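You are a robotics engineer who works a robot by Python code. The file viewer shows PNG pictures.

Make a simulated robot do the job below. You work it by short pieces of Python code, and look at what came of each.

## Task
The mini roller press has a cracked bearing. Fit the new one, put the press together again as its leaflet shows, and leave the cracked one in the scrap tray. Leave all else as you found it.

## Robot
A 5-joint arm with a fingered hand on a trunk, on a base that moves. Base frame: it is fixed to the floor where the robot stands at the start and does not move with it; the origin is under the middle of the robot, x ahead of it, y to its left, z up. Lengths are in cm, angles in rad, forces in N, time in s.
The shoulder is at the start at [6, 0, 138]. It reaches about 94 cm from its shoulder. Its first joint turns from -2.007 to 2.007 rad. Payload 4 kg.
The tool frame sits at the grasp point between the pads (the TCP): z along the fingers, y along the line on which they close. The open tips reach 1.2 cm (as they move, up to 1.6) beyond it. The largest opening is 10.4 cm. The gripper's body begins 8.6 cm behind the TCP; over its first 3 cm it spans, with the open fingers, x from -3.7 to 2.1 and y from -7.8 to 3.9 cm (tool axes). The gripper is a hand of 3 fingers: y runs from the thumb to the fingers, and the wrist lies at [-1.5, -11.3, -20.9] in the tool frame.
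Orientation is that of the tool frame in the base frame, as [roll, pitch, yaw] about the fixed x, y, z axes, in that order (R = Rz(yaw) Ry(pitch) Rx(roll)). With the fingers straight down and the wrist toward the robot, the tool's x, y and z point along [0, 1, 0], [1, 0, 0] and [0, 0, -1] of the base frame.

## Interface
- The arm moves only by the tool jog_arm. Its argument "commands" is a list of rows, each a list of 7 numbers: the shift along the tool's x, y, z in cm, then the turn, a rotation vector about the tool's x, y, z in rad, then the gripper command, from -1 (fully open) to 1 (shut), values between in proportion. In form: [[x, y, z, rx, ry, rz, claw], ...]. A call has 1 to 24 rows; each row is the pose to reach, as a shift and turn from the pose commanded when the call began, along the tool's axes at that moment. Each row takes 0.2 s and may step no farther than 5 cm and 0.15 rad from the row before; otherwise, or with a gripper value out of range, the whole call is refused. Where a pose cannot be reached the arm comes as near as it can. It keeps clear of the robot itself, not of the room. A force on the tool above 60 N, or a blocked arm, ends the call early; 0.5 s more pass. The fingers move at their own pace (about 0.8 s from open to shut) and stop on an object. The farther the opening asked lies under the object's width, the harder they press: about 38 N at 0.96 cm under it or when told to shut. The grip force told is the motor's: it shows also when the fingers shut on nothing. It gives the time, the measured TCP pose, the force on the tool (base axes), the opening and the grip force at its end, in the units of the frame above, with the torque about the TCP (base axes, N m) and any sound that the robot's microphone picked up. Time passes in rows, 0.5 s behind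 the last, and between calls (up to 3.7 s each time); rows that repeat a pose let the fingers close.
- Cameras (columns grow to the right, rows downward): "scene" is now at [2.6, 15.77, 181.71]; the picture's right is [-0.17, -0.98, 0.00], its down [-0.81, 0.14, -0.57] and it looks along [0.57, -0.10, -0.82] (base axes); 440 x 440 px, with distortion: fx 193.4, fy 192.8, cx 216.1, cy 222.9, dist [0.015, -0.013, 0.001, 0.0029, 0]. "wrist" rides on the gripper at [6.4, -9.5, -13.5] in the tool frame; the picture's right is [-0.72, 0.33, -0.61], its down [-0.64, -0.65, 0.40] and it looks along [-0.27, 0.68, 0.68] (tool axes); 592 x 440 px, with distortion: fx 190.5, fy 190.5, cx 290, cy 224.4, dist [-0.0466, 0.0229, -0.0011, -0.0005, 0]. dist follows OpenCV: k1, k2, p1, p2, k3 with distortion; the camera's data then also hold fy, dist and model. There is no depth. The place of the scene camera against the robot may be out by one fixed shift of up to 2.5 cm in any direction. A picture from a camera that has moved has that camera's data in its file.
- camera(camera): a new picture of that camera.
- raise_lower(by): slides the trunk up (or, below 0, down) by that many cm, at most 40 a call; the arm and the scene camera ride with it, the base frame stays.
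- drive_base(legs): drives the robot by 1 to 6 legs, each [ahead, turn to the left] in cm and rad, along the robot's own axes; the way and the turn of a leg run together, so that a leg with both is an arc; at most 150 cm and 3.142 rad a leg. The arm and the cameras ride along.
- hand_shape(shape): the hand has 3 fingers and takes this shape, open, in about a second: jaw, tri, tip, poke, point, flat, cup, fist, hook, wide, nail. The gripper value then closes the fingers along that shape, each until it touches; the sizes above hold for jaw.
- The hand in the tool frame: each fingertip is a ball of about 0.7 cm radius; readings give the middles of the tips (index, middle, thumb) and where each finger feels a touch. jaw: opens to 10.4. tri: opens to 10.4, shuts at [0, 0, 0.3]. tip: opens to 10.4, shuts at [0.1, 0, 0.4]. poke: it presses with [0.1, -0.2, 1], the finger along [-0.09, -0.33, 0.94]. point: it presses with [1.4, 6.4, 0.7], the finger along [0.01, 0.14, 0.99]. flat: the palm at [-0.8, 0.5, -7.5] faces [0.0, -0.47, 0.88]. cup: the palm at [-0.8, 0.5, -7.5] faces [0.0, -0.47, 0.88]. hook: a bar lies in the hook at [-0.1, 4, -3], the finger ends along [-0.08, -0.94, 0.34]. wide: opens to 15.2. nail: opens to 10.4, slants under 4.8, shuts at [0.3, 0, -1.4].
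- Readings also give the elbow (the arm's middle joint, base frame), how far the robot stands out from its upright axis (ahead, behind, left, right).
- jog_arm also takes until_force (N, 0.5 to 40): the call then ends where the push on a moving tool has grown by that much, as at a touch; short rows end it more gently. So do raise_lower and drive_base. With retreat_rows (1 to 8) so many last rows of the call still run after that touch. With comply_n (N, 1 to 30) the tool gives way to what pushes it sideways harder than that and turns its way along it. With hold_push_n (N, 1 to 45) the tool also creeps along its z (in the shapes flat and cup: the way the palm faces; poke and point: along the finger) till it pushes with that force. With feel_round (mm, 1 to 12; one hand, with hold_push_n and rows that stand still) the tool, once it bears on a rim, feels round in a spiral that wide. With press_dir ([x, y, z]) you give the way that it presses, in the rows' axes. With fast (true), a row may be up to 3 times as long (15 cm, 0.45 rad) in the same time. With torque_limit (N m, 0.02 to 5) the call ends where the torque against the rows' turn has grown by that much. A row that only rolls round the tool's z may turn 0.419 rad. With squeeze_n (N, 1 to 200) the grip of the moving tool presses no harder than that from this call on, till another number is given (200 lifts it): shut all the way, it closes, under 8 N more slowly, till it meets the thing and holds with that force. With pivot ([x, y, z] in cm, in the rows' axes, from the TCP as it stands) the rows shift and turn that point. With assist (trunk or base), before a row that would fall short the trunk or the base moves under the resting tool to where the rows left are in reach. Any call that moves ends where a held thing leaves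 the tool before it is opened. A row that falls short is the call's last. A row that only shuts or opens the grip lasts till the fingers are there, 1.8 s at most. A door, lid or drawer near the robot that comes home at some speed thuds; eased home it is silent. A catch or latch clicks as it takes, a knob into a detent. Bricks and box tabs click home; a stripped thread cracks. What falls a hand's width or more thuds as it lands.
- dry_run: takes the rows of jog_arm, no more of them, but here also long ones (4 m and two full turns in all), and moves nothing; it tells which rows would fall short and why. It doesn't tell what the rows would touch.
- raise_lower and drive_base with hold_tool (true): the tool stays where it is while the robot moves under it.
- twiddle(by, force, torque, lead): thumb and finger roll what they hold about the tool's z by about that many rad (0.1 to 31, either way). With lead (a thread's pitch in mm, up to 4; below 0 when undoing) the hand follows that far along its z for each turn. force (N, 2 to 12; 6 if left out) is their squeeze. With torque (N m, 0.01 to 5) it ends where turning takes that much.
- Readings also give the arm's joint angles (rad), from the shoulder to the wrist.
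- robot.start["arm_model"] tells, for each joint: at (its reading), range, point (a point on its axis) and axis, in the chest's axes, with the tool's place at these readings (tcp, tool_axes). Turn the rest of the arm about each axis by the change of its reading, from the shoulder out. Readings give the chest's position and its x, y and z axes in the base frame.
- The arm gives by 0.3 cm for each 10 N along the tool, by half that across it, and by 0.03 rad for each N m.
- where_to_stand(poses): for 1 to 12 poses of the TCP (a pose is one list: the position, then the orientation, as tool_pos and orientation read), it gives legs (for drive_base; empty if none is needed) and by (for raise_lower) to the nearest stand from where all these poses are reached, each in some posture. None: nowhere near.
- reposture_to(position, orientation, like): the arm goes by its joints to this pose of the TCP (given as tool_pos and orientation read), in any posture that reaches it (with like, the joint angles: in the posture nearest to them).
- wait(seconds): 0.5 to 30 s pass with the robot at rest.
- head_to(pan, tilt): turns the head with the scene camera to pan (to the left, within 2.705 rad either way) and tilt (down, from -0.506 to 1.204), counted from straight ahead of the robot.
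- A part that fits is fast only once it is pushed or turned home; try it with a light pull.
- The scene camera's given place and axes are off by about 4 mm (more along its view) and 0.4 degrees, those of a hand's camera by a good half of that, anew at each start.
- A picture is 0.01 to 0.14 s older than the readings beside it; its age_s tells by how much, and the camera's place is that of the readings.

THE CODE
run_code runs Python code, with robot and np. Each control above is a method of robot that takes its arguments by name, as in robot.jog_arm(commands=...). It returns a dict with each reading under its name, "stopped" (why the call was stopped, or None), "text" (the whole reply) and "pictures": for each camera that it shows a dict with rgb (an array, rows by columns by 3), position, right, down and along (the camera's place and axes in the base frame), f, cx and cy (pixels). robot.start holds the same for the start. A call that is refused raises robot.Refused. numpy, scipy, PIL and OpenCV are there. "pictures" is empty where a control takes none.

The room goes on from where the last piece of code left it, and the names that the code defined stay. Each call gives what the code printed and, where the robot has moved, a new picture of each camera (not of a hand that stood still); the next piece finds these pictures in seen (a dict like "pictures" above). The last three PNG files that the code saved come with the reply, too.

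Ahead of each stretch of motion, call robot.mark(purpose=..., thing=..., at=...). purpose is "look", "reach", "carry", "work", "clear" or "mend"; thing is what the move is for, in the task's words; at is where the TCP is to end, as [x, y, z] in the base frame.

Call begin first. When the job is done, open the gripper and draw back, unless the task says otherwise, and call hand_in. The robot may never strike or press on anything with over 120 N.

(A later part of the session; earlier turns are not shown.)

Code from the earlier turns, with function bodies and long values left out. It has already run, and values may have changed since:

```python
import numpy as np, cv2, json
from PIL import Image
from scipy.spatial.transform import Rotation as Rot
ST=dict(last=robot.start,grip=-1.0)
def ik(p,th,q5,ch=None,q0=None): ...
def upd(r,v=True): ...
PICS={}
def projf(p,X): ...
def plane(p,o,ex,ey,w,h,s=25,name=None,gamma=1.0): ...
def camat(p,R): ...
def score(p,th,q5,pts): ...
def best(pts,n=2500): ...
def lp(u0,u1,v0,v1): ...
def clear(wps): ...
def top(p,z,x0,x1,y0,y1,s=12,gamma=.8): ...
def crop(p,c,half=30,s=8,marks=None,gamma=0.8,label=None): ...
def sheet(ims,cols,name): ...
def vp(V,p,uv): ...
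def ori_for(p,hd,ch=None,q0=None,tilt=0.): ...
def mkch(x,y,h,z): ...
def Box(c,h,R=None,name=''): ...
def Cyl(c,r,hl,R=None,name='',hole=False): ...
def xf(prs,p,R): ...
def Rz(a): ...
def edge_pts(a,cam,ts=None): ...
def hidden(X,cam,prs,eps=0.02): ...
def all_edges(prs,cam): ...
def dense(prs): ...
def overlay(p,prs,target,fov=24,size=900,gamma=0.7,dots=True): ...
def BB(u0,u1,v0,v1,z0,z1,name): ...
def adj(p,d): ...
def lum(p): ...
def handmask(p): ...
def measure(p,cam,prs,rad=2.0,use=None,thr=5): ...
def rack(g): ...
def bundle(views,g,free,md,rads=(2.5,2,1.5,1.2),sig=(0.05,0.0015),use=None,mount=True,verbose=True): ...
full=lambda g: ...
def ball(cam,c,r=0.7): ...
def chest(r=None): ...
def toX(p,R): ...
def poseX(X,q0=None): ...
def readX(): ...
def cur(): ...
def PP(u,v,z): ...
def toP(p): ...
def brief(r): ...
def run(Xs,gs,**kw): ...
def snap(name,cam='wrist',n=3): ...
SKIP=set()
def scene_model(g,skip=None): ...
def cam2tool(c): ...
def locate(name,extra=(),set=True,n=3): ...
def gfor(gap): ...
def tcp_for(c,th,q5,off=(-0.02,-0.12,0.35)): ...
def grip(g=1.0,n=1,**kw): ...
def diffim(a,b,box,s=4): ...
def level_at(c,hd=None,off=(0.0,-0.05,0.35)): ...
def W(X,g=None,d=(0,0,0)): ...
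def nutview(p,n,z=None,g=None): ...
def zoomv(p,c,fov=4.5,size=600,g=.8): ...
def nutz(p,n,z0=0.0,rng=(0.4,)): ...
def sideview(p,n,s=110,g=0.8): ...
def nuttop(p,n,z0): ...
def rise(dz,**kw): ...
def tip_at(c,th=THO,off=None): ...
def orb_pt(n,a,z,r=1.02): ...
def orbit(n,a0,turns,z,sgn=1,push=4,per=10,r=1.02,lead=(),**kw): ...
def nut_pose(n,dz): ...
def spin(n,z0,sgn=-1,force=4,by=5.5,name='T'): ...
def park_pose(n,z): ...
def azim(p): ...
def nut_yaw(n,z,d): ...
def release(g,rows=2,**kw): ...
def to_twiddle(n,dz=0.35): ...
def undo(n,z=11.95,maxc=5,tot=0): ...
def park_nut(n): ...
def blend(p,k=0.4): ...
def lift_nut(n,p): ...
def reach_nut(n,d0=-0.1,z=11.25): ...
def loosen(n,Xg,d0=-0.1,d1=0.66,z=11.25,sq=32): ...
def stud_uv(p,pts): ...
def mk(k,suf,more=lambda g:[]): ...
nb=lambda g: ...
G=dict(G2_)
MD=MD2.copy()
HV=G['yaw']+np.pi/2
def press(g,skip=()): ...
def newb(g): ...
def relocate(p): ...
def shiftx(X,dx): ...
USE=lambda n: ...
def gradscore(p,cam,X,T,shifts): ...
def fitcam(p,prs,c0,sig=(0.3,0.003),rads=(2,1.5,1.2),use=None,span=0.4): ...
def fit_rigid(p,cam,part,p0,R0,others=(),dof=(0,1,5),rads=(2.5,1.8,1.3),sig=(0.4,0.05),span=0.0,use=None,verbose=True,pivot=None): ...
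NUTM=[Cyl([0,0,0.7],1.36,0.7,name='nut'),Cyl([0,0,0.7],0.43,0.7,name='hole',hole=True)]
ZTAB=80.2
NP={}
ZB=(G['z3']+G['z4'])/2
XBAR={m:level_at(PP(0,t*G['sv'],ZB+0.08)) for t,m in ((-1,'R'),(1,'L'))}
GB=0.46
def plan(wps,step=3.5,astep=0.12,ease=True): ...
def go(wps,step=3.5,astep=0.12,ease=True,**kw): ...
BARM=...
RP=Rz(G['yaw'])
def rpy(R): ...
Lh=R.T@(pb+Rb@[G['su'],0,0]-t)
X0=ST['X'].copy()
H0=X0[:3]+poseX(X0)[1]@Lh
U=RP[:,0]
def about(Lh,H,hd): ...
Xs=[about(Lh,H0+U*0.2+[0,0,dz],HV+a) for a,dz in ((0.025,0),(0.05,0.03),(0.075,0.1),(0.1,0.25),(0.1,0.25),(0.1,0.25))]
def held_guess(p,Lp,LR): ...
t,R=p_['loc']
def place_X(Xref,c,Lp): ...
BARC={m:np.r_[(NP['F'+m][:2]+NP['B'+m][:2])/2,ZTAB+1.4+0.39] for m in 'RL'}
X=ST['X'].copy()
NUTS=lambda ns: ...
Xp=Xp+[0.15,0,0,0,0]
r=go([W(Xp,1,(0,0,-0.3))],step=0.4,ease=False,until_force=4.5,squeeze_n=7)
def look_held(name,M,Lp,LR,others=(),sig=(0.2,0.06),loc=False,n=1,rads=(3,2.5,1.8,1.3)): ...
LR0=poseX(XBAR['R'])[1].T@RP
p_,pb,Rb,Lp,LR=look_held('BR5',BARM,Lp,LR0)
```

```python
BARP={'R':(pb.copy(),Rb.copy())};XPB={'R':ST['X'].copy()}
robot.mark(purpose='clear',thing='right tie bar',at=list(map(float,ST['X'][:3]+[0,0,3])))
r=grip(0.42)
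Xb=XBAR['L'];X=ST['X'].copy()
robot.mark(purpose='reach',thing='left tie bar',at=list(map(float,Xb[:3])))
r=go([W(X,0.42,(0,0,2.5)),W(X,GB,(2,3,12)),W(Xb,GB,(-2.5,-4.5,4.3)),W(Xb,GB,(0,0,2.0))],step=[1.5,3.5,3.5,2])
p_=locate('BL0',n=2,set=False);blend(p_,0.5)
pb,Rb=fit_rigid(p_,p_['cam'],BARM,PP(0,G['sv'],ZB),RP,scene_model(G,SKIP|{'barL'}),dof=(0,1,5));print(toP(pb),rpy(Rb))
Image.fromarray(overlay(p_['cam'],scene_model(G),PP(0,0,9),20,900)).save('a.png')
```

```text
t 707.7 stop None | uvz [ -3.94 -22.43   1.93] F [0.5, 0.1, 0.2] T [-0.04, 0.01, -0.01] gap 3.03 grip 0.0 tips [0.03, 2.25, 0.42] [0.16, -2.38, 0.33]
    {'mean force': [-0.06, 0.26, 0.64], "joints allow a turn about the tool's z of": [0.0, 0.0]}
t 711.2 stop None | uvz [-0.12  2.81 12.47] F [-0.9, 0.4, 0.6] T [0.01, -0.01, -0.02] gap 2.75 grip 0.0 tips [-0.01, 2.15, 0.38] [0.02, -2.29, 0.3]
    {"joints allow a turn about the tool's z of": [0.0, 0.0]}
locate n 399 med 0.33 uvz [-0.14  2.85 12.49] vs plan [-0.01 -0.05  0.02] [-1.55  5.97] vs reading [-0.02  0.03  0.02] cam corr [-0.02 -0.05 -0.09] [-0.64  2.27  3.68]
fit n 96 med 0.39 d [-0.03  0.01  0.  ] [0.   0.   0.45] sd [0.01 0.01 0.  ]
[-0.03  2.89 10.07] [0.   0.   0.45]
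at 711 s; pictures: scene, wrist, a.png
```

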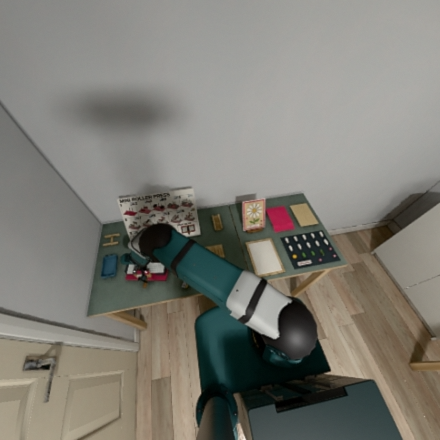

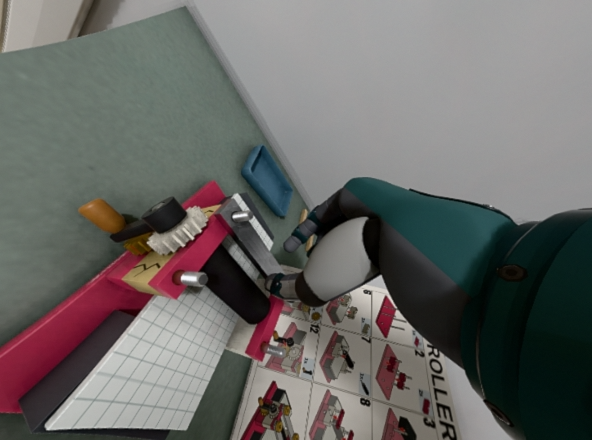

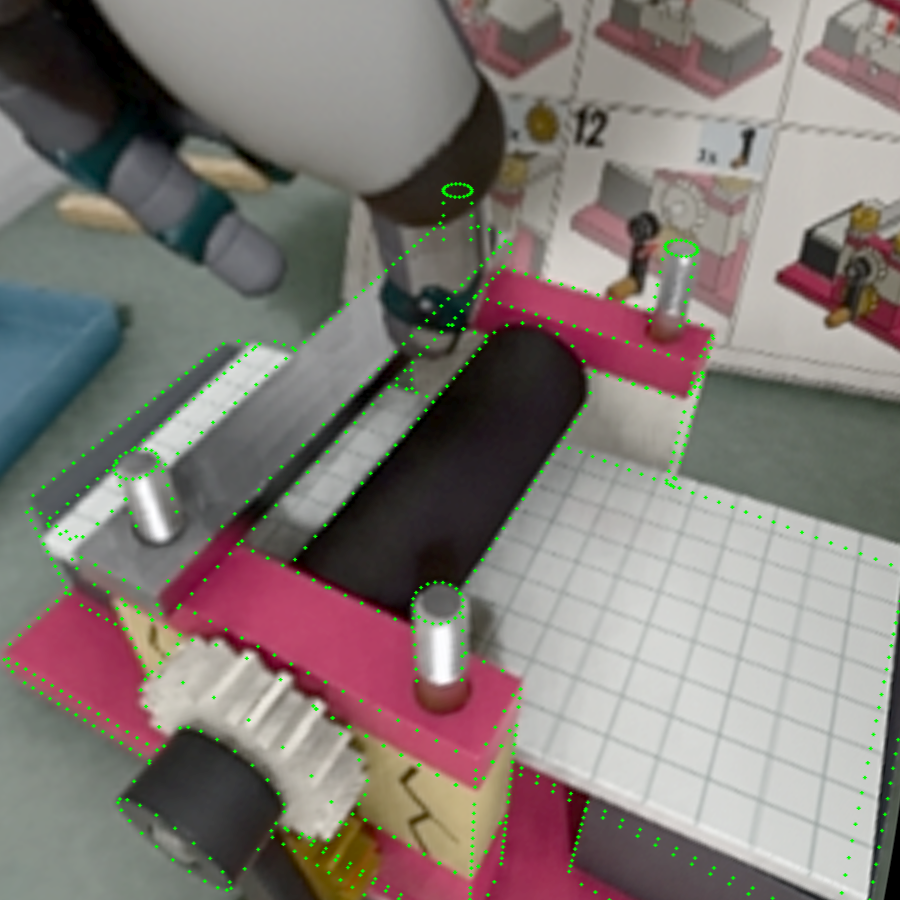

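```python
r=go([W(Xb,0.5)],step=0.8)
r=grip(1.0,n=3,squeeze_n=21)
f=np.array(r['mean force']);d=np.r_[0.03*f[:2],0] if np.hypot(*f[:2])>1 else np.zeros(3)
robot.mark(purpose='carry',thing='left tie bar',at=[*map(float,BARC['L'])])
r=go([W(Xb,1,d+(0,0,0.3)),W(Xb,1,d+(0,0,2.9))],step=0.5,until_force=6)
SKIP.add('barL')
p_,pb,Rb,Lp,LR=look_held('BL1',BARM,np.array([0,-0.05,0.44]),poseX(Xb)[1].T@RP,scene_model(G),loc=True);print(toP(pb),rpy(Rb),Lp)
Image.fromarray(overlay(p_['cam'],scene_model(G)+xf(BARM,pb,Rb),PP(0,1,11),16,800)).save('a.png')
```

```text
t 712.2 stop None | uvz [-0.14  3.09 10.54] F [-0.8, -0.5, 0.9] T [0.01, 0.01, -0.02] gap 2.61 grip 0.0 tips [-0.02, 2.01, 0.39] [0.03, -2.15, 0.3]
    {'touch': [None, None, [0.4, -2.47, 1.16]], "joints allow a turn about the tool's z of": [0.0, 0.0]}
t 715.0 stop None | uvz [-0.18  3.06 10.54] F [-1.0, 0.5, 0.0] T [0.01, 0.0, 0.03] gap 1.42 grip 21.1 tips [0.09, 1.34, 0.35] [-0.07, -1.62, 0.34]
    {'mean force': [-0.48, 0.16, 0.5], 'touch': [[0.06, 0.87, 0.39], None, [-0.04, -1.07, 0.36]], "joints allow a turn about the tool's z of": [0.0, 0.0]}
t 717.1 stop stopped in row 6: the force on the tool changed by as much as was asked; the commanded pose now lies on the row's line, as far along as the tool got | uvz [-0.24  3.15 12.16] F [0.8, -1.2, -2.8] T [-0.03, -0.03, 0.04] gap 1.35 grip 21.3 tips [0.01, 1.26, 0.45] [0.18, -1.6, 0.26]
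    {'touch': [[0.04, 0.88, 0.46], None, [0.14, -1.15, 0.3]], "joints allow a turn about the tool's z of": [0.0, 0.0], 'stopped in row 6': "the force on the tool changed by as much as was asked; the commanded pose now lies on the row's line, as far along as the tool got"}
locate n 343 med 0.32 uvz [-0.3   3.11 12.04] vs plan [-0.06 -0.05 -0.12] [-1.51  5.27] vs reading [-0.06 -0.05 -0.12] cam corr [-0.07  0.06 -0.12] [-0.03  3.09  1.99]
fit n 43 med 0.36 d [-0.08  0.05  0.06] [1.41 0.37 1.3 ] sd [0.11 0.1  0.12 0.03 0.03 0.02]
[-0.2   3.06 11.7 ] [0.95 1.04 1.45] [ 0.06 -0.05  0.35]
at 718 s; pictures: scene, wrist, a.png
```

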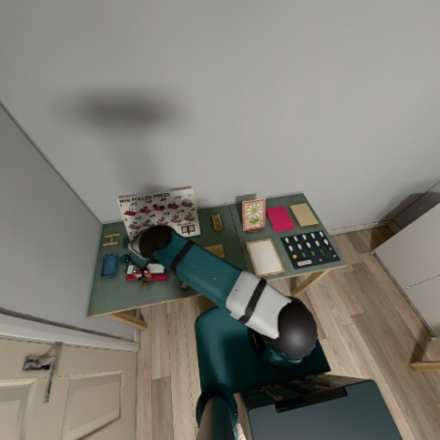

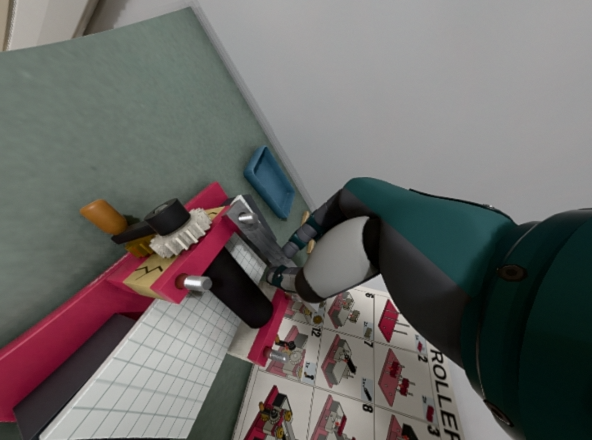

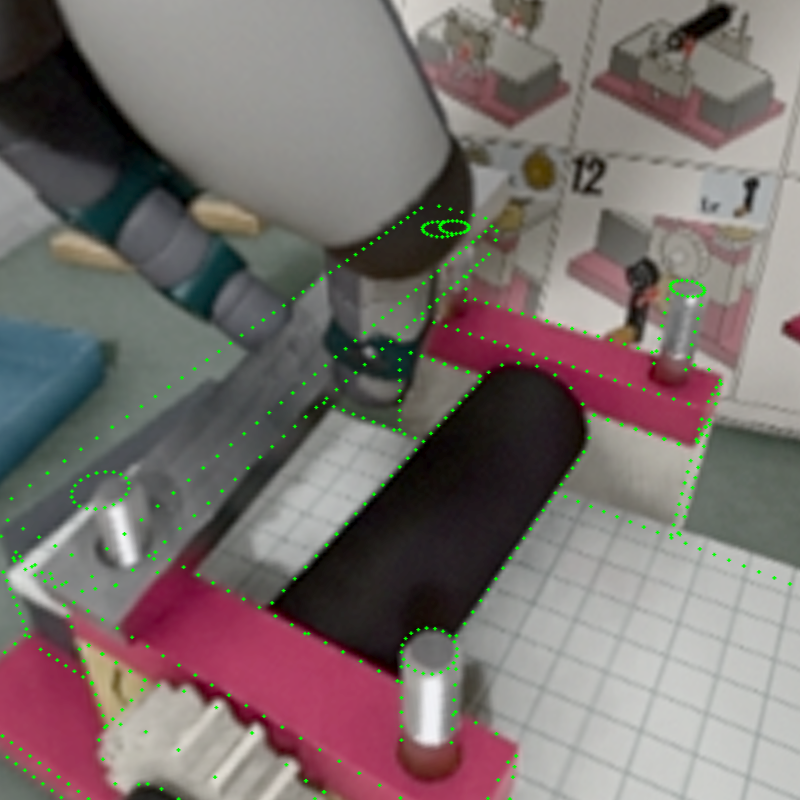

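```python
for tl in (-0.18,-0.24):
    pb,Rb=fit_rigid(p_,p_['cam'],BARM,PP(-0.15,G['sv']+0.05,11.6),RP@Rot.from_euler('y',tl).as_matrix(),scene_model(G),dof=range(6),sig=(0.2,0.06),rads=(3,2.5,1.8,1.3))
    print(toP(pb),rpy(Rb),'front hole',toP(pb+Rb@[-G['su'],0,0]),'rear',toP(pb+Rb@[G['su'],0,0]))
Image.fromarray(overlay(p_['cam'],scene_model(G)+xf(BARM,pb,Rb),PP(-1,2,11),14,900)).save('a.png')
r=upd(robot.wait(seconds=0.6),False);print(RP.T@r['mean force'],RP.T@r['wrist_torque'])
```

```text
fit n 65 med 0.28 d [ 0.23  0.05 -0.18] [-0.86 -1.95 -0.28] sd [0.09 0.06 0.12 0.02 0.02 0.01]
[ 0.02  3.11 11.42] [  0.33 -12.42  -0.34] front hole [-5.44  3.14 10.22] rear [ 5.47  3.08 12.62]
fit n 65 med 0.34 d [ 0.16  0.05 -0.15] [ 0.84  0.95 -0.4 ] sd [0.09 0.07 0.12 0.02 0.03 0.02]
[-0.04  3.07 11.45] [  0.2  -12.5   -0.45] front hole [-5.5   3.11 10.25] rear [ 5.41  3.03 12.66]
[ 1.24  1.48 -1.94] [ 0.04 -0.03 -0.08]
at 723 s; pictures: scene, wrist, a.png
```

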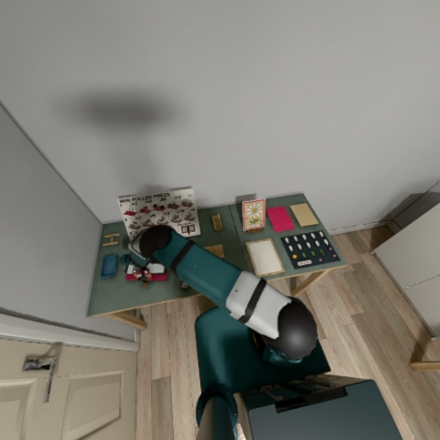

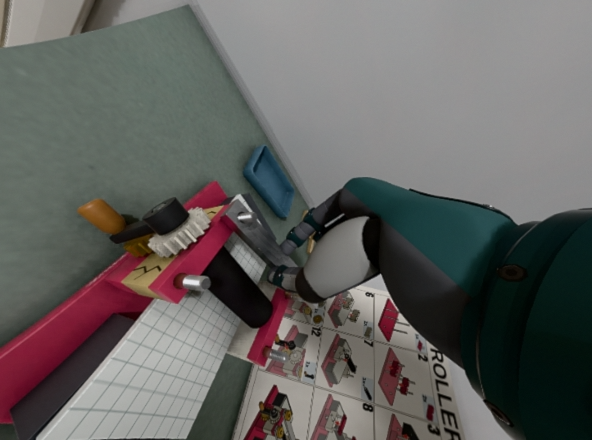

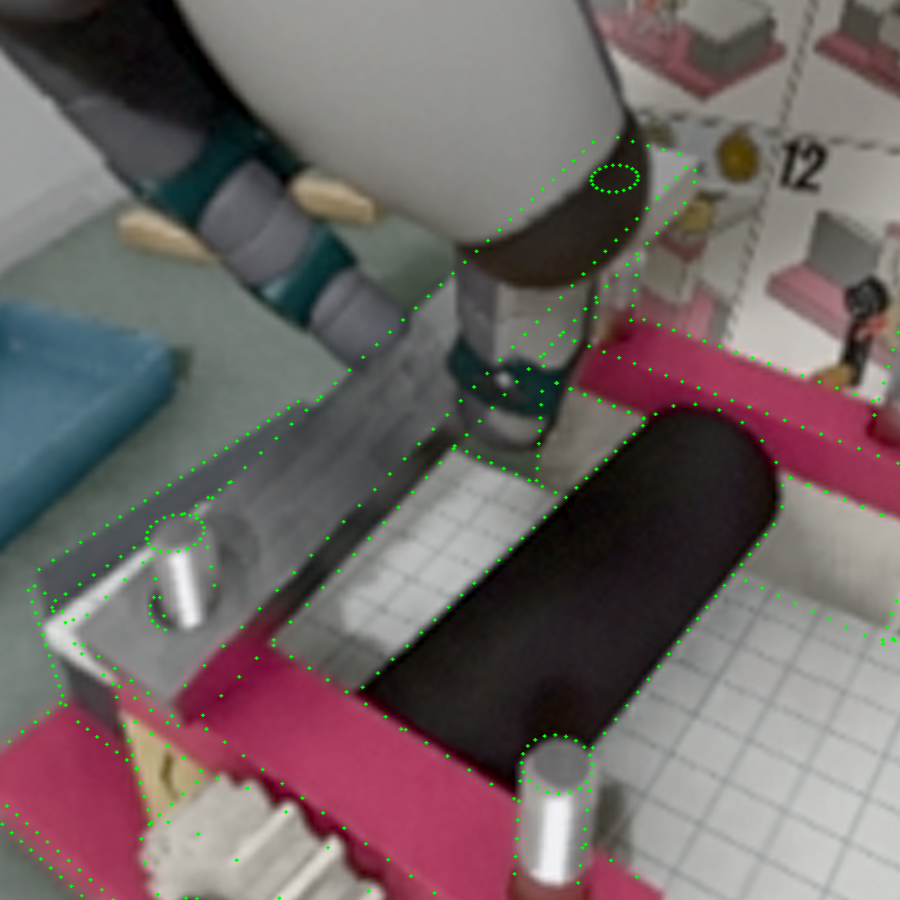

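```python
robot.mark(purpose='mend',thing='left tie bar',at=list(map(float,ST['X'][:3]+[0,0,1])))
X0=ST['X'].copy();Lc=np.array([0,-0.1,0.4]);C0_=X0[:3]+poseX(X0)[1]@Lc;V=RP[:,1]
Xs=[about(Lc,C0_+U*du+V*dv+[0,0,dz],HV+a) for a,du,dv,dz in ((-0.025,0.05,0,0),(-0.05,0.09,-0.0,0.08),(-0.075,0.13,-0.05,0.25),(-0.1,0.16,-0.17,0.45),(-0.1,0.16,-0.17,0.55),(-0.1,0.16,-0.17,0.55),(-0.1,0.16,-0.17,0.55))]
r=run(Xs,[1]*7,squeeze_n=25);print(RP.T@r['mean force'],RP.T@r['wrist_torque'])
p_=locate('BL2',n=2,set=False)
def fit_bar(p,c,tls,yaw=0.0):
    best=None
    for tl in tls:
        pb,Rb=fit_rigid(p,p['cam'],BARM,c,RP@Rot.from_euler('yz',[tl,yaw]).as_matrix(),scene_model(G),dof=range(6),sig=(0.15,0.06),rads=(3,2.5,1.8,1.3),verbose=False)
        prs=dense(xf(BARM,pb,Rb));X,T,I=all_edges(prs,p['cam']['position']);v=~hidden(X,p['cam']['position'],prs);s=gradscore(p,p['cam'],X[v],T[v],[np.zeros(3)])[0]
        if best is None or s>best[0]: best=(s,pb,Rb)
    s,pb,Rb=best;print('bar',toP(pb),rpy(Rb),'front hole',toP(pb+Rb@[-G['su'],0,0]),'rear',toP(pb+Rb@[G['su'],0,0]));return pb,Rb
t,R=p_['loc'];pb,Rb=fit_bar(p_,t+R@[0,-0.1,0.5],(-0.3,-0.24,-0.18,-0.12,-0.06))
Image.fromarray(overlay(p_['cam'],scene_model(G)+xf(BARM,pb,Rb),PP(-1,2,11),14,900)).save('a.png')
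```

```text
t 727.4 stop None | uvz [ 0.03  2.95 12.48] F [-0.6, -0.9, -1.5] T [0.0, 0.03, 0.04] gap 1.42 grip 25.0 tips [0.18, 1.18, 0.41] [-0.04, -1.63, 0.23]
    {'mean force': [-0.52, -0.06, -1.45], 'touch': [[0.09, 0.89, 0.3], None, [0.08, -1.09, 0.23]], "joints allow a turn about the tool's z of": [0.0, 0.0]}
[-0.41 -0.33 -1.45] [-0.02  0.03  0.04]
locate n 372 med 0.32 uvz [-0.06  2.91 12.5 ] vs plan [-0.03 -0.08 -0.23] [1.92 4.82] vs reading [-0.1  -0.03  0.01] cam corr [-0.2  -0.05 -0.07] [-0.65  1.68  2.77]
bar [ 0.14  2.85 12.08] [ 0.29 -5.57 -1.6 ] front hole [-5.42  3.   11.53] rear [ 5.69  2.69 12.62]
at 729 s; pictures: scene, wrist, a.png
```

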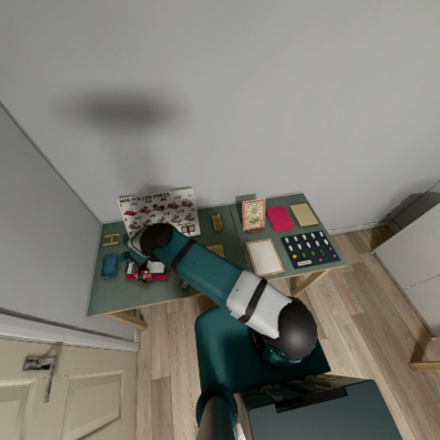

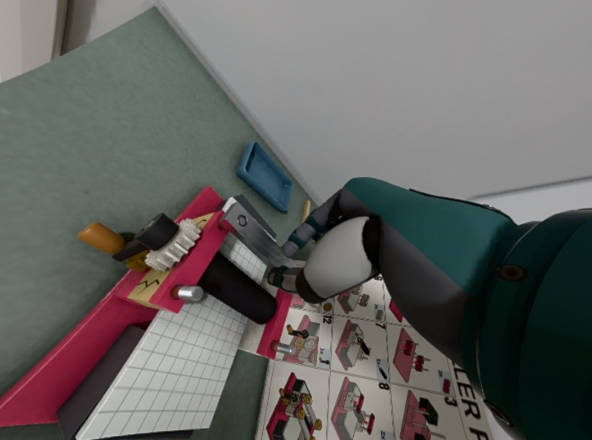

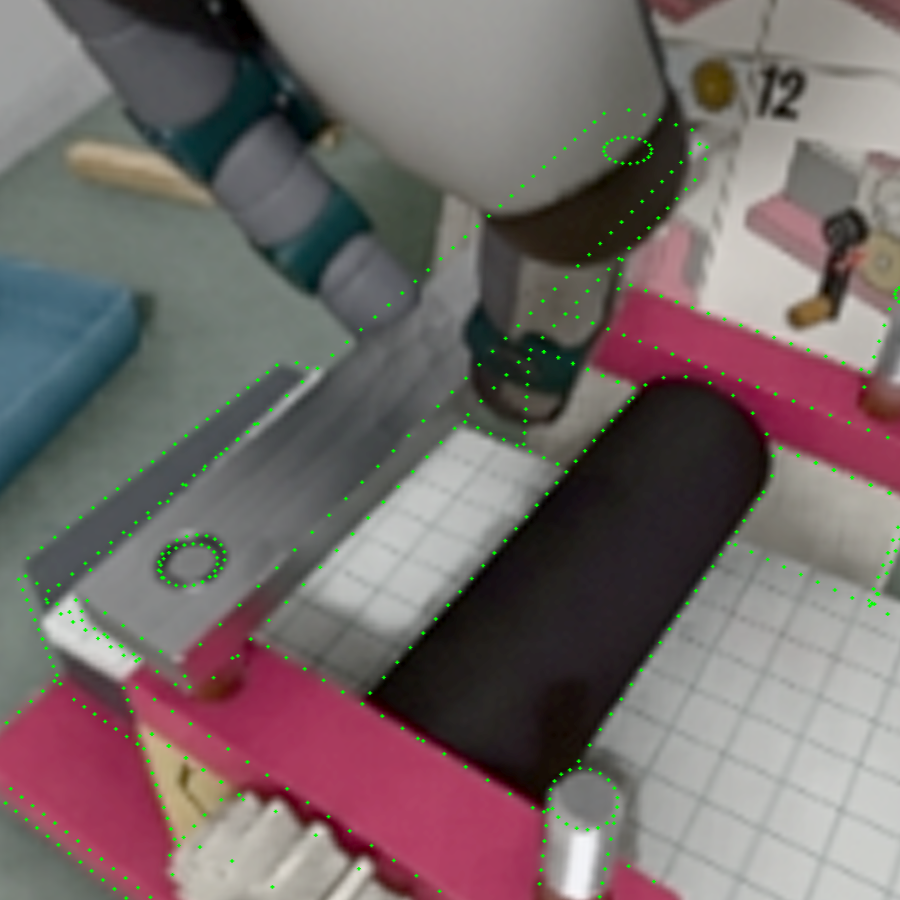

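```python
Lp,LR=R.T@(pb-t),R.T@Rb;print(Lp)
Xref=(ST['X']+XBAR['L'])/2;Xp=place_X(Xref,BARC['L'],np.array([0,-0.15,0.45]))
robot.mark(purpose='carry',thing='left tie bar',at=list(map(float,Xp[:3])))
X=ST['X'].copy()
r=go([W(X,1,(0,0,1.6))],step=0.4,ease=False)
if abs(r['contact_force'][2])<3.5 and np.hypot(*r['contact_force'][:2])<3:
    r=go([W(X,1,(-0.3,-1.5,2.8)),W(X,1,(-2.5,-14,2.8)),W(Xp,1,(0,0,7)),W(Xp,1,(0,0,2.2))],step=[1.5,3,3,1.8])
p_,pb,Rb,Lp,LR=look_held('BL3',BARM,Lp,LR);print(pb,np.degrees(Rot.from_matrix(Rb).as_euler('xyz')),BARC['L'],Lp)
psi=lambda p:azim(p)
print('wanted heading',np.degrees(G['yaw']+azim(BARC['L'])-azim(PP(0,G['sv'],0))))
Image.fromarray(overlay(p_['cam'],NUTS(['FL','BL'])+xf(BARM,pb,Rb),BARC['L'],20,900)).save('a.png')
```

```text
[-0.05 -0.05  0.47]
t 730.9 stop None | uvz [-0.03  2.83 14.18] F [-0.5, -0.5, -2.7] T [0.0, 0.02, 0.02] gap 1.42 grip 25.2 tips [0.15, 1.22, 0.39] [0.16, -1.58, 0.33]
    {'touch': [[0.08, 0.87, 0.31], None, [0.11, -1.05, 0.32]], "joints allow a turn about the tool's z of": [0.0, 0.0]}
t 734.1 stop None | uvz [  7.79 -19.28   4.2 ] F [-0.5, 0.5, -1.5] T [-0.04, 0.01, 0.0] gap 1.42 grip 25.3 tips [0.15, 1.22, 0.39] [0.16, -1.58, 0.33]
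    {'touch': [[0.1, 0.94, 0.3], None, [0.05, -1.14, 0.32]], "joints allow a turn about the tool's z of": [0.0, 0.0]}
fit n 42 med 0.33 d [0.18 0.05 0.02] [-1.66 -1.18  1.62] sd [0.12 0.05 0.14 0.03 0.03 0.02]
[ 69.1  -25.7   83.99] [ -0.12 -10.32 -48.27] [ 68.95 -25.63  81.99] [-0.12  0.13  0.47]
wanted heading -51.628604472275406
at 734 s; pictures: scene, wrist, a.png
```

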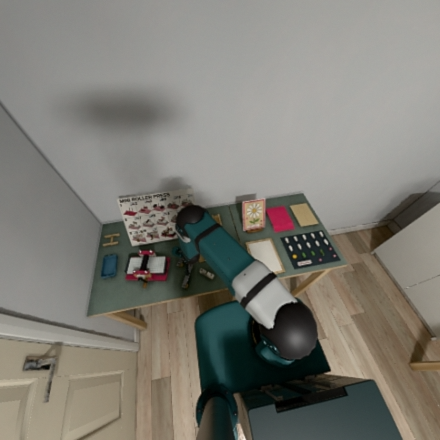

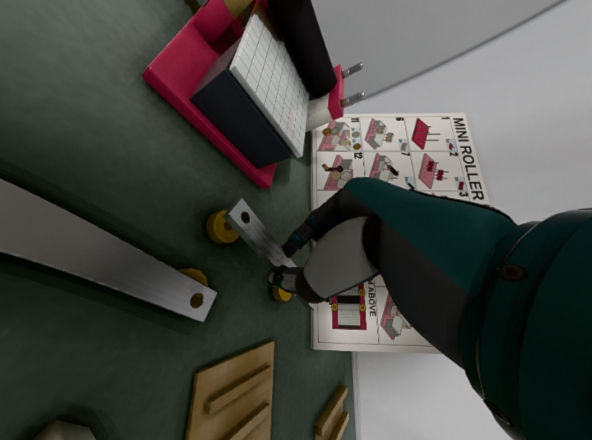

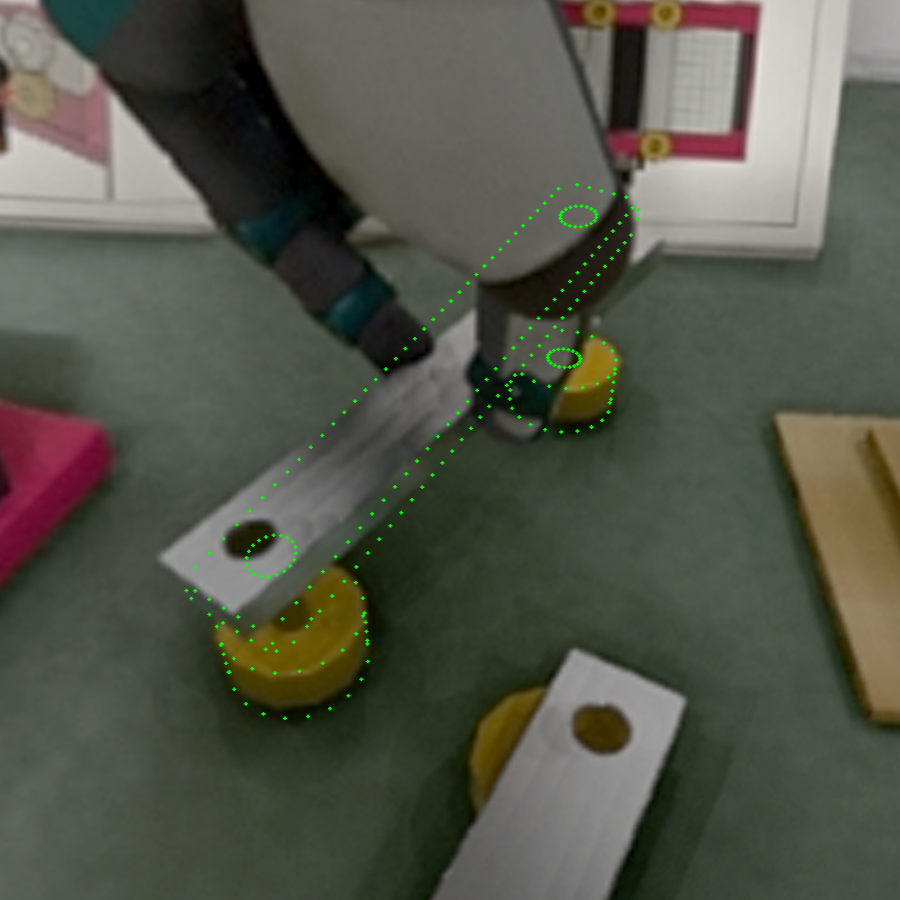

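```python
def search_fit(p,M,c,R0,others=(),tilts=np.arange(-15,15.1,1.5),yaws=np.arange(-8,8.1,1.33),shifts=((0,0,0),),sig=(0.15,0.05),verbose=True,top=3,dof=range(6)):
    """part M near pose (c,R0): tilts about its own y, yaws about the vertical, shifts in its own axes"""
    cam=p['cam'];prs=dense(xf(M,c,R0));X,T,I=all_edges(prs,cam['position']);v=~hidden(X,cam['position'],prs+list(others));X=X[v];T=T[v]
    C=[(Rz(np.radians(b))@R0@Rot.from_euler('y',np.radians(a)).as_matrix(),R0@np.array(s,float)) for a in tilts for b in yaws for s in shifts]
    sc=gradscore(p,cam,X,T,[(lambda Y,R=R,s=s:(Y-c)@R0@R.T+c+s) for R,s in C]);best=None
    for k in np.argsort(-sc)[:top]:
        pb,Rb=fit_rigid(p,cam,M,c+C[k][1],C[k][0],others,dof=dof,sig=sig,rads=(2.2,1.6,1.2),verbose=False)
        s=gradscore(p,cam,X,T,[lambda Y:(Y-c)@R0@Rb.T+pb])[0]
        if best is None or s>best[0]: best=(s,pb,Rb)
    if verbose: print('score %.2f'%best[0],'pos',best[1],'uvz',toP(best[1]),'rpy',np.degrees(Rot.from_matrix(best[2]).as_euler('xyz')),'rel. press',rpy(best[2]))
    return best[1],best[2]
SH=[(a,0,b) for a in (-.2,0,.2) for b in (-.1,.1)]
t,R=p_['loc'];y=R[:,1]
pb,Rb=search_fit(p_,BARM,t+R@[0.1,-0.17,0.42],Rz(np.arctan2(y[1],y[0])-np.pi/2),shifts=SH);print(R.T@(pb-t),np.degrees(np.arctan2(y[1],y[0]))-90)
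Image.fromarray(overlay(p_['cam'],NUTS(['FL','BL'])+xf(BARM,pb,Rb),BARC['L'],20,900)).save('a.png')
```

```text
score 5.45 pos [ 68.87 -25.82  83.9 ] uvz [  7.9  -19.47   3.72] rpy [ -1.52  -7.4  -55.04] rel. press [ -1.52  -7.4  -22.71]
[-0.06 -0.13  0.54] -54.39295898665468
at 734 s; pictures: a.png
```

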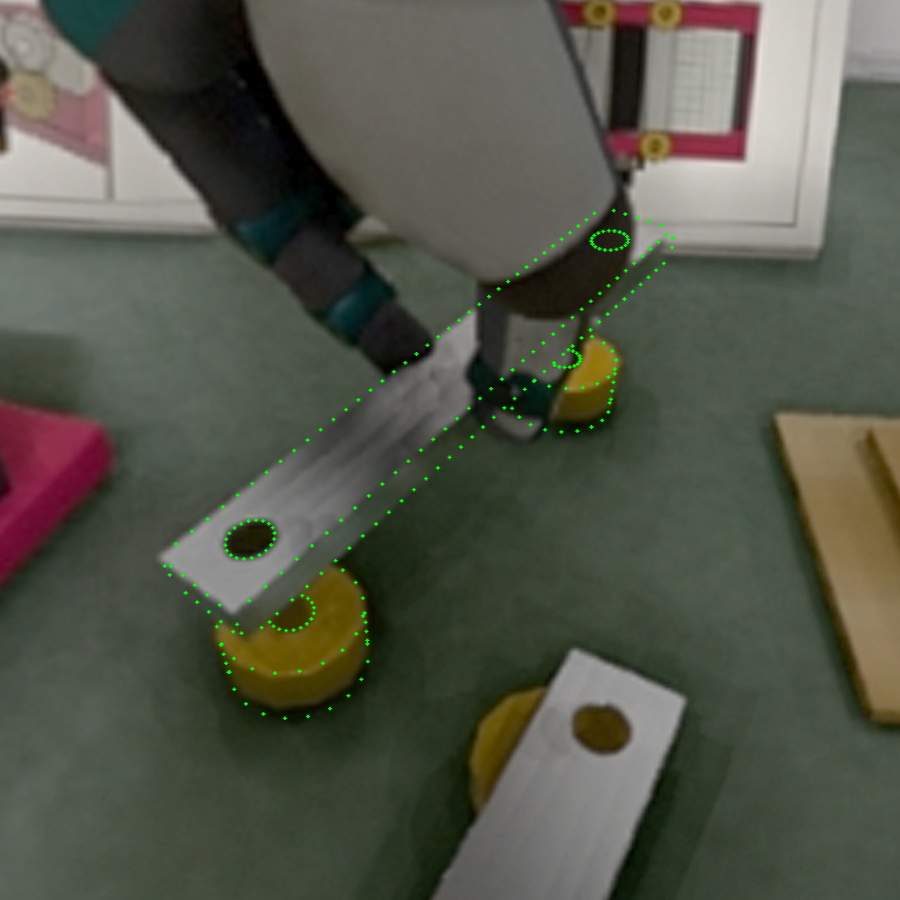

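```python
Lp=R.T@(pb-t);Xp=place_X(XBAR['L'],BARC['L']+[0.05,0.05,0],Lp)
r=go([W(Xp,1,(0,0,1.2)),W(Xp,1,(0,0,-0.25))],step=0.4,ease=False,until_force=4.5,squeeze_n=7)
robot.mark(purpose='clear',thing='left tie bar',at=list(map(float,ST['X'][:3]+[0,0,3])))
print(r['mean force'] if 'mean force' in r else r['contact_force'])
p_=snap('BL4',n=1);p_['cam']=adj(p_,MD);p_['loc']=cam2tool(p_['cam']);t,R=p_['loc']
pb,Rb=search_fit(p_,BARM,t+R@Lp,Rz(np.radians(-52)),shifts=SH,tilts=np.arange(-9,9.1,1.5))
if abs(rpy(Rb)[1])<2: r=grip(0.42)
BARP['L']=(pb.copy(),Rb.copy());XPB['L']=ST['X'].copy()
Image.fromarray(overlay(p_['cam'],NUTS(['FL','BL'])+xf(BARM,pb,Rb),BARC['L'],20,800)).save('a.png')
# the rack's ribs
RR=Rz(G['ryaw']);rc=np.array([G['rx'],G['ry'],ZTAB+0.55])
ims=[plane(adj(PICS[k],MD),rc+RR@[5.5,8.5,0],RR@[0,-1,0],RR@[-1,0,0],17,11,40,gamma=.7) for k in ('C2','D1','D2','N2')]
sheet(ims,2,'b.png')
```

```text
t 736.1 stop stopped in row 6: the force on the tool changed by as much as was asked; the commanded pose now lies on the row's line, as far along as the tool got | uvz [  7.68 -18.91   2.19] F [-0.5, 0.0, 1.2] T [0.05, -0.03, 0.0] gap 1.66 grip 6.7 tips [-0.05, 1.38, 0.36] [0.16, -1.58, 0.33]
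    {'touch': [[0.01, 0.89, 0.44], None, [0.12, -1.04, 0.33]], "joints allow a turn about the tool's z of": [0.0, 0.0], 'stopped in row 6': "the force on the tool changed by as much as was asked; the commanded pose now lies on the row's line, as far along as the tool got"}
[-0.5, 0.0, 1.2]
score 5.44 pos [ 69.   -25.42  81.87] uvz [  7.79 -19.07   1.69] rpy [ -1.49  -0.   -54.13] rel. press [ -1.49  -0.   -21.8 ]
t 737.2 stop None | uvz [  7.66 -18.98   2.14] F [-1.1, 0.4, 0.6] T [0.01, -0.04, -0.01] gap 3.0 grip 0.1 tips [-0.04, 2.3, 0.42] [-0.01, -2.35, 0.33]
    {'mean force': [-0.16, 0.1, 0.45], "joints allow a turn about the tool's z of": [0.0, 0.0]}
at 737 s; pictures: scene, wrist, a.png, b.png
```

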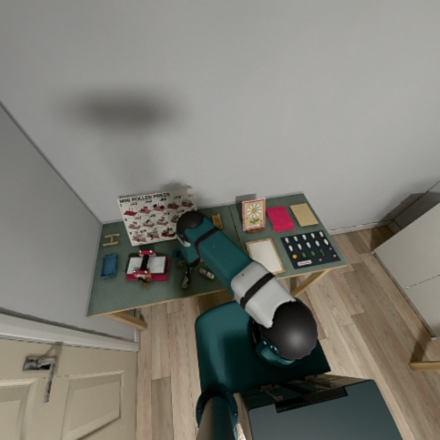

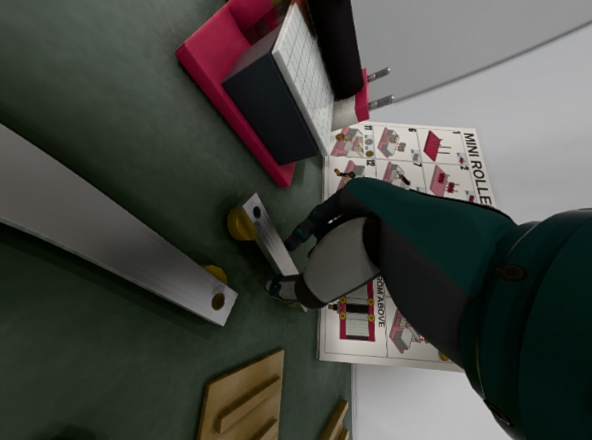

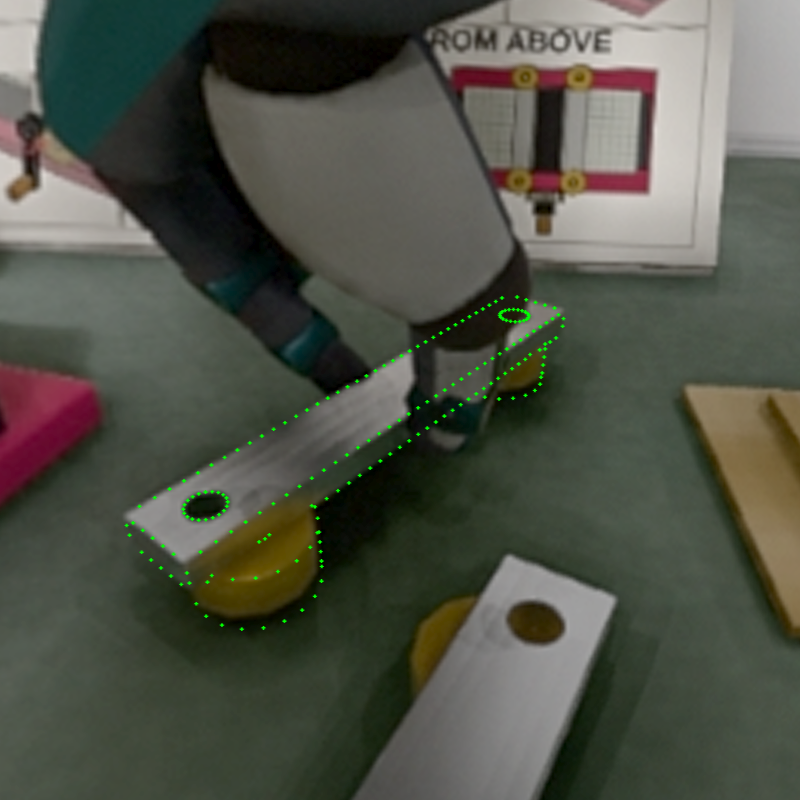

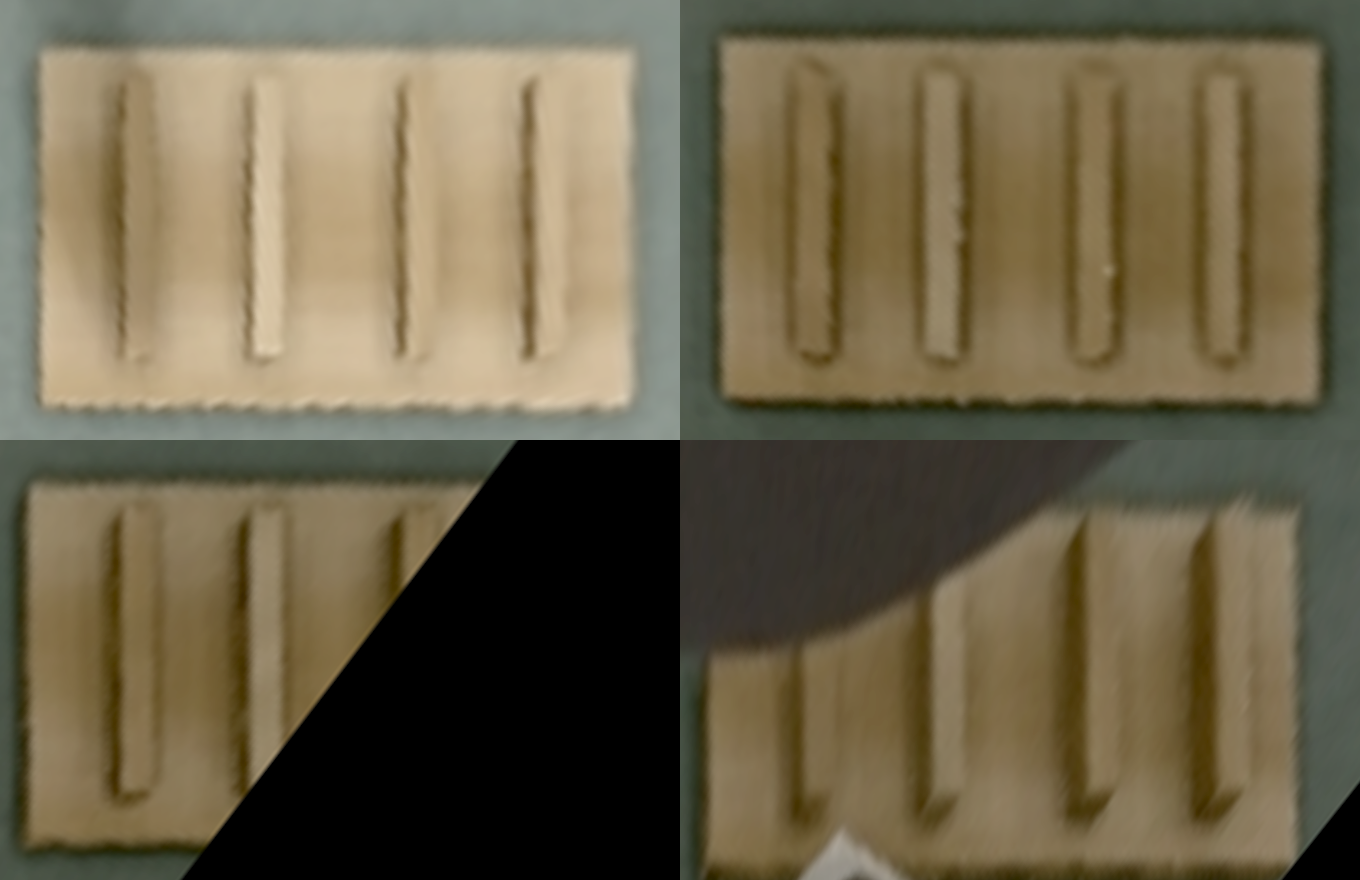

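```python
def toolplane(p,x0,s=50,g=0.45):
    c=adj(camat(np.zeros(3),np.eye(3)),MD);c['rgb']=p['rgb']
    im=plane(c,[x0,-7,-9],[0,1,0],[0,0,1],16,11,s,gamma=g).copy()
    for y in range(-7,10): cv2.line(im,((y+7)*s,0),((y+7)*s,10),(0,255,255),1);cv2.putText(im,str(y),((y+7)*s-5,24),0,.45,(0,255,255),1)
    for z in range(-9,3): cv2.line(im,(0,(z+9)*s),(10,(z+9)*s),(0,255,255),1);cv2.putText(im,str(z),(12,(z+9)*s+4),0,.45,(0,255,255),1)
    for tp in p.get('tips') or []: cv2.circle(im,(int((tp[1]+7)*s),int((tp[2]+9)*s)),int(.7*s),(0,255,0),1)
    return im
sheet([toolplane(PICS['O0'],-0.95),toolplane(PICS['BL0'],-0.95),toolplane(PICS['O0'],0),toolplane(PICS['D1'],0)],2,'a.png')
```

```text
at 737 s; pictures: a.png
```

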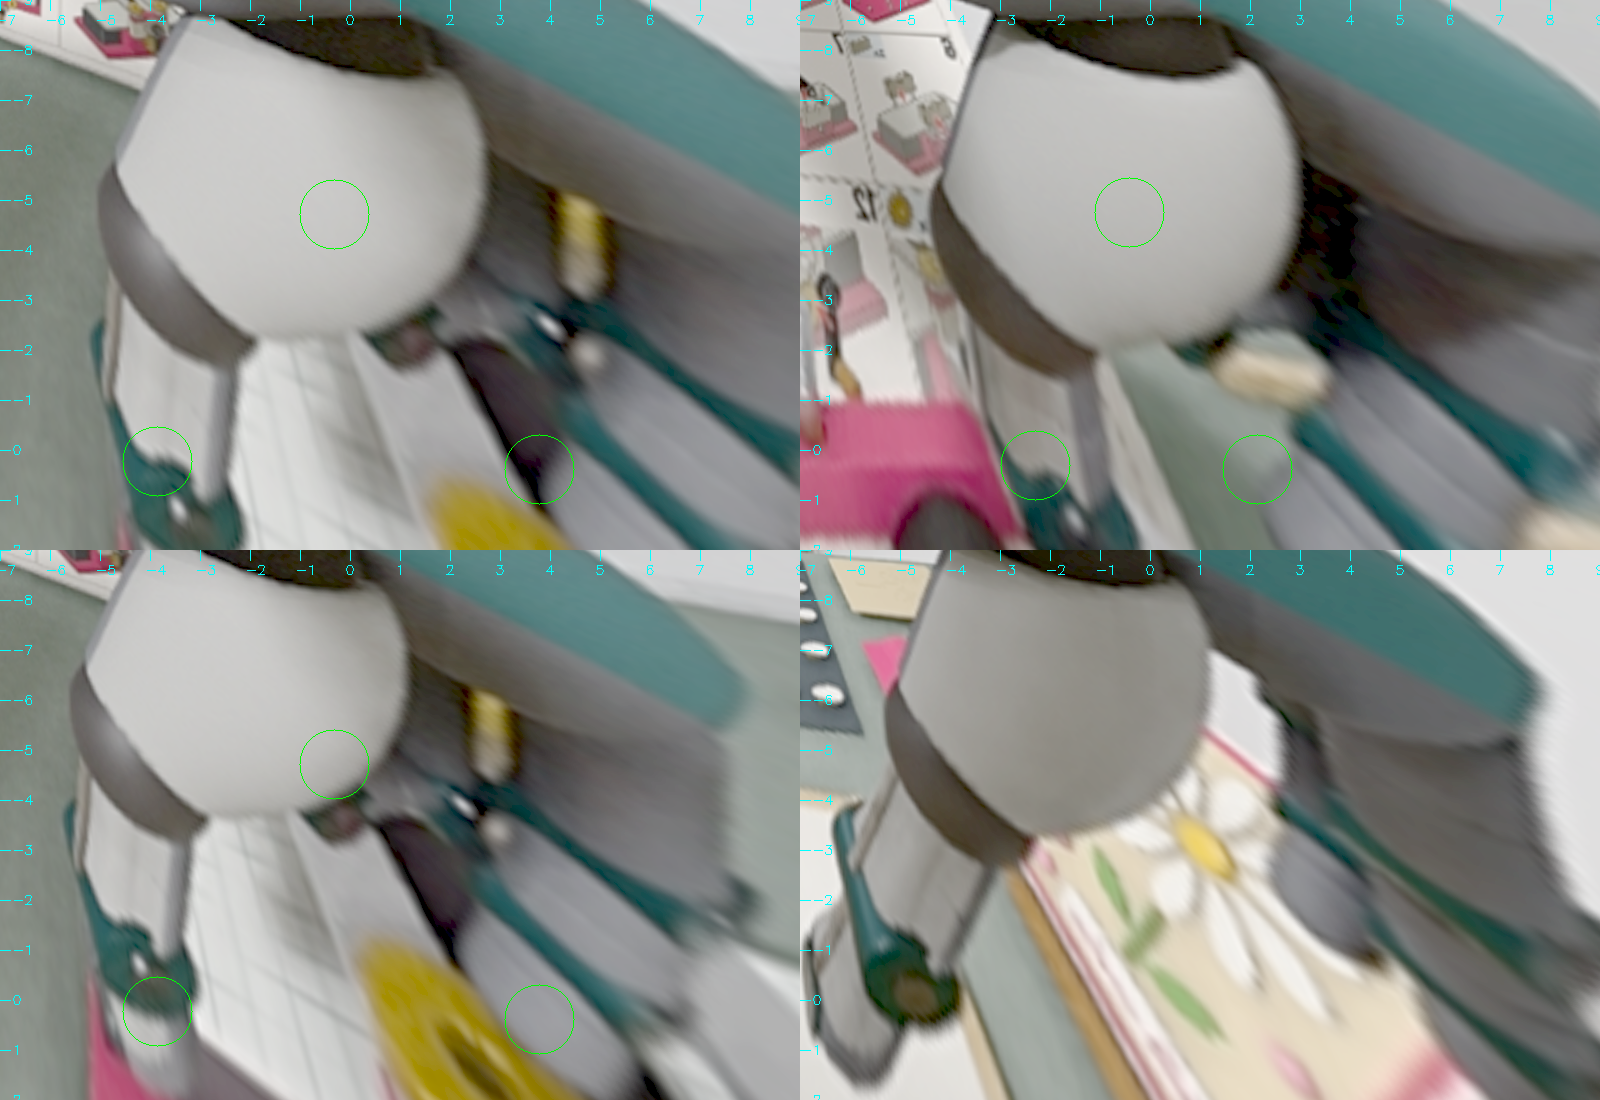

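```python
HC=(G['z3']-G['z2']);CAPM=[Box([0,0,0],[G['tu'],G['lv'],HC/2],name='cap')]+[Cyl([0,s*G['sv'],0],0.43,HC/2,name='hole',hole=True) for s in (-1,1)]
ZC=(G['z2']+G['z3'])/2;OFFW=(0.0,-0.08,0.3)
XCAP={n:level_at(PP(s*G['su'],0,ZC+0.12),off=OFFW) for s,n in ((-1,'F'),(1,'B'))}
GW=-0.76;Xc=XCAP['F'];X=ST['X'].copy()
robot.mark(purpose='reach',thing='front cap',at=list(map(float,Xc[:3])))
r=go([W(X,0.42,(0,0,2.5)),W(X,0.2,(-1,3,12.5)),W(Xc,GW,(-1.5,-4,5.5)),W(Xc,GW,(0,0,3.8)),W(Xc,GW,(0,0,1.6))],step=[1.5,3.5,3.5,2.5,1.5])
p_=locate('CF0',n=2,set=False);blend(p_,0.5)
Image.fromarray(overlay(p_['cam'],scene_model(G),PP(-5.6,0,10),17,1000)).save('a.png')
```

```text
t 740.6 stop None | uvz [-5.66 -0.17 11.09] F [0.5, -0.2, 0.0] T [0.02, -0.01, 0.02] gap 9.07 grip 0.0 tips [0.03, 5.27, 0.43] [-0.01, -5.4, 0.29]
    {"joints allow a turn about the tool's z of": [0.0, 0.0]}
locate n 341 med 0.31 uvz [-5.84 -0.17 11.04] vs plan [-0.16 -0.15 -0.06] [-1.17  3.8 ] vs reading [-0.18  0.   -0.06] cam corr [-0.11  0.    0.03] [3.78 2.48 1.61]
at 741 s; pictures: scene, wrist, a.png
```

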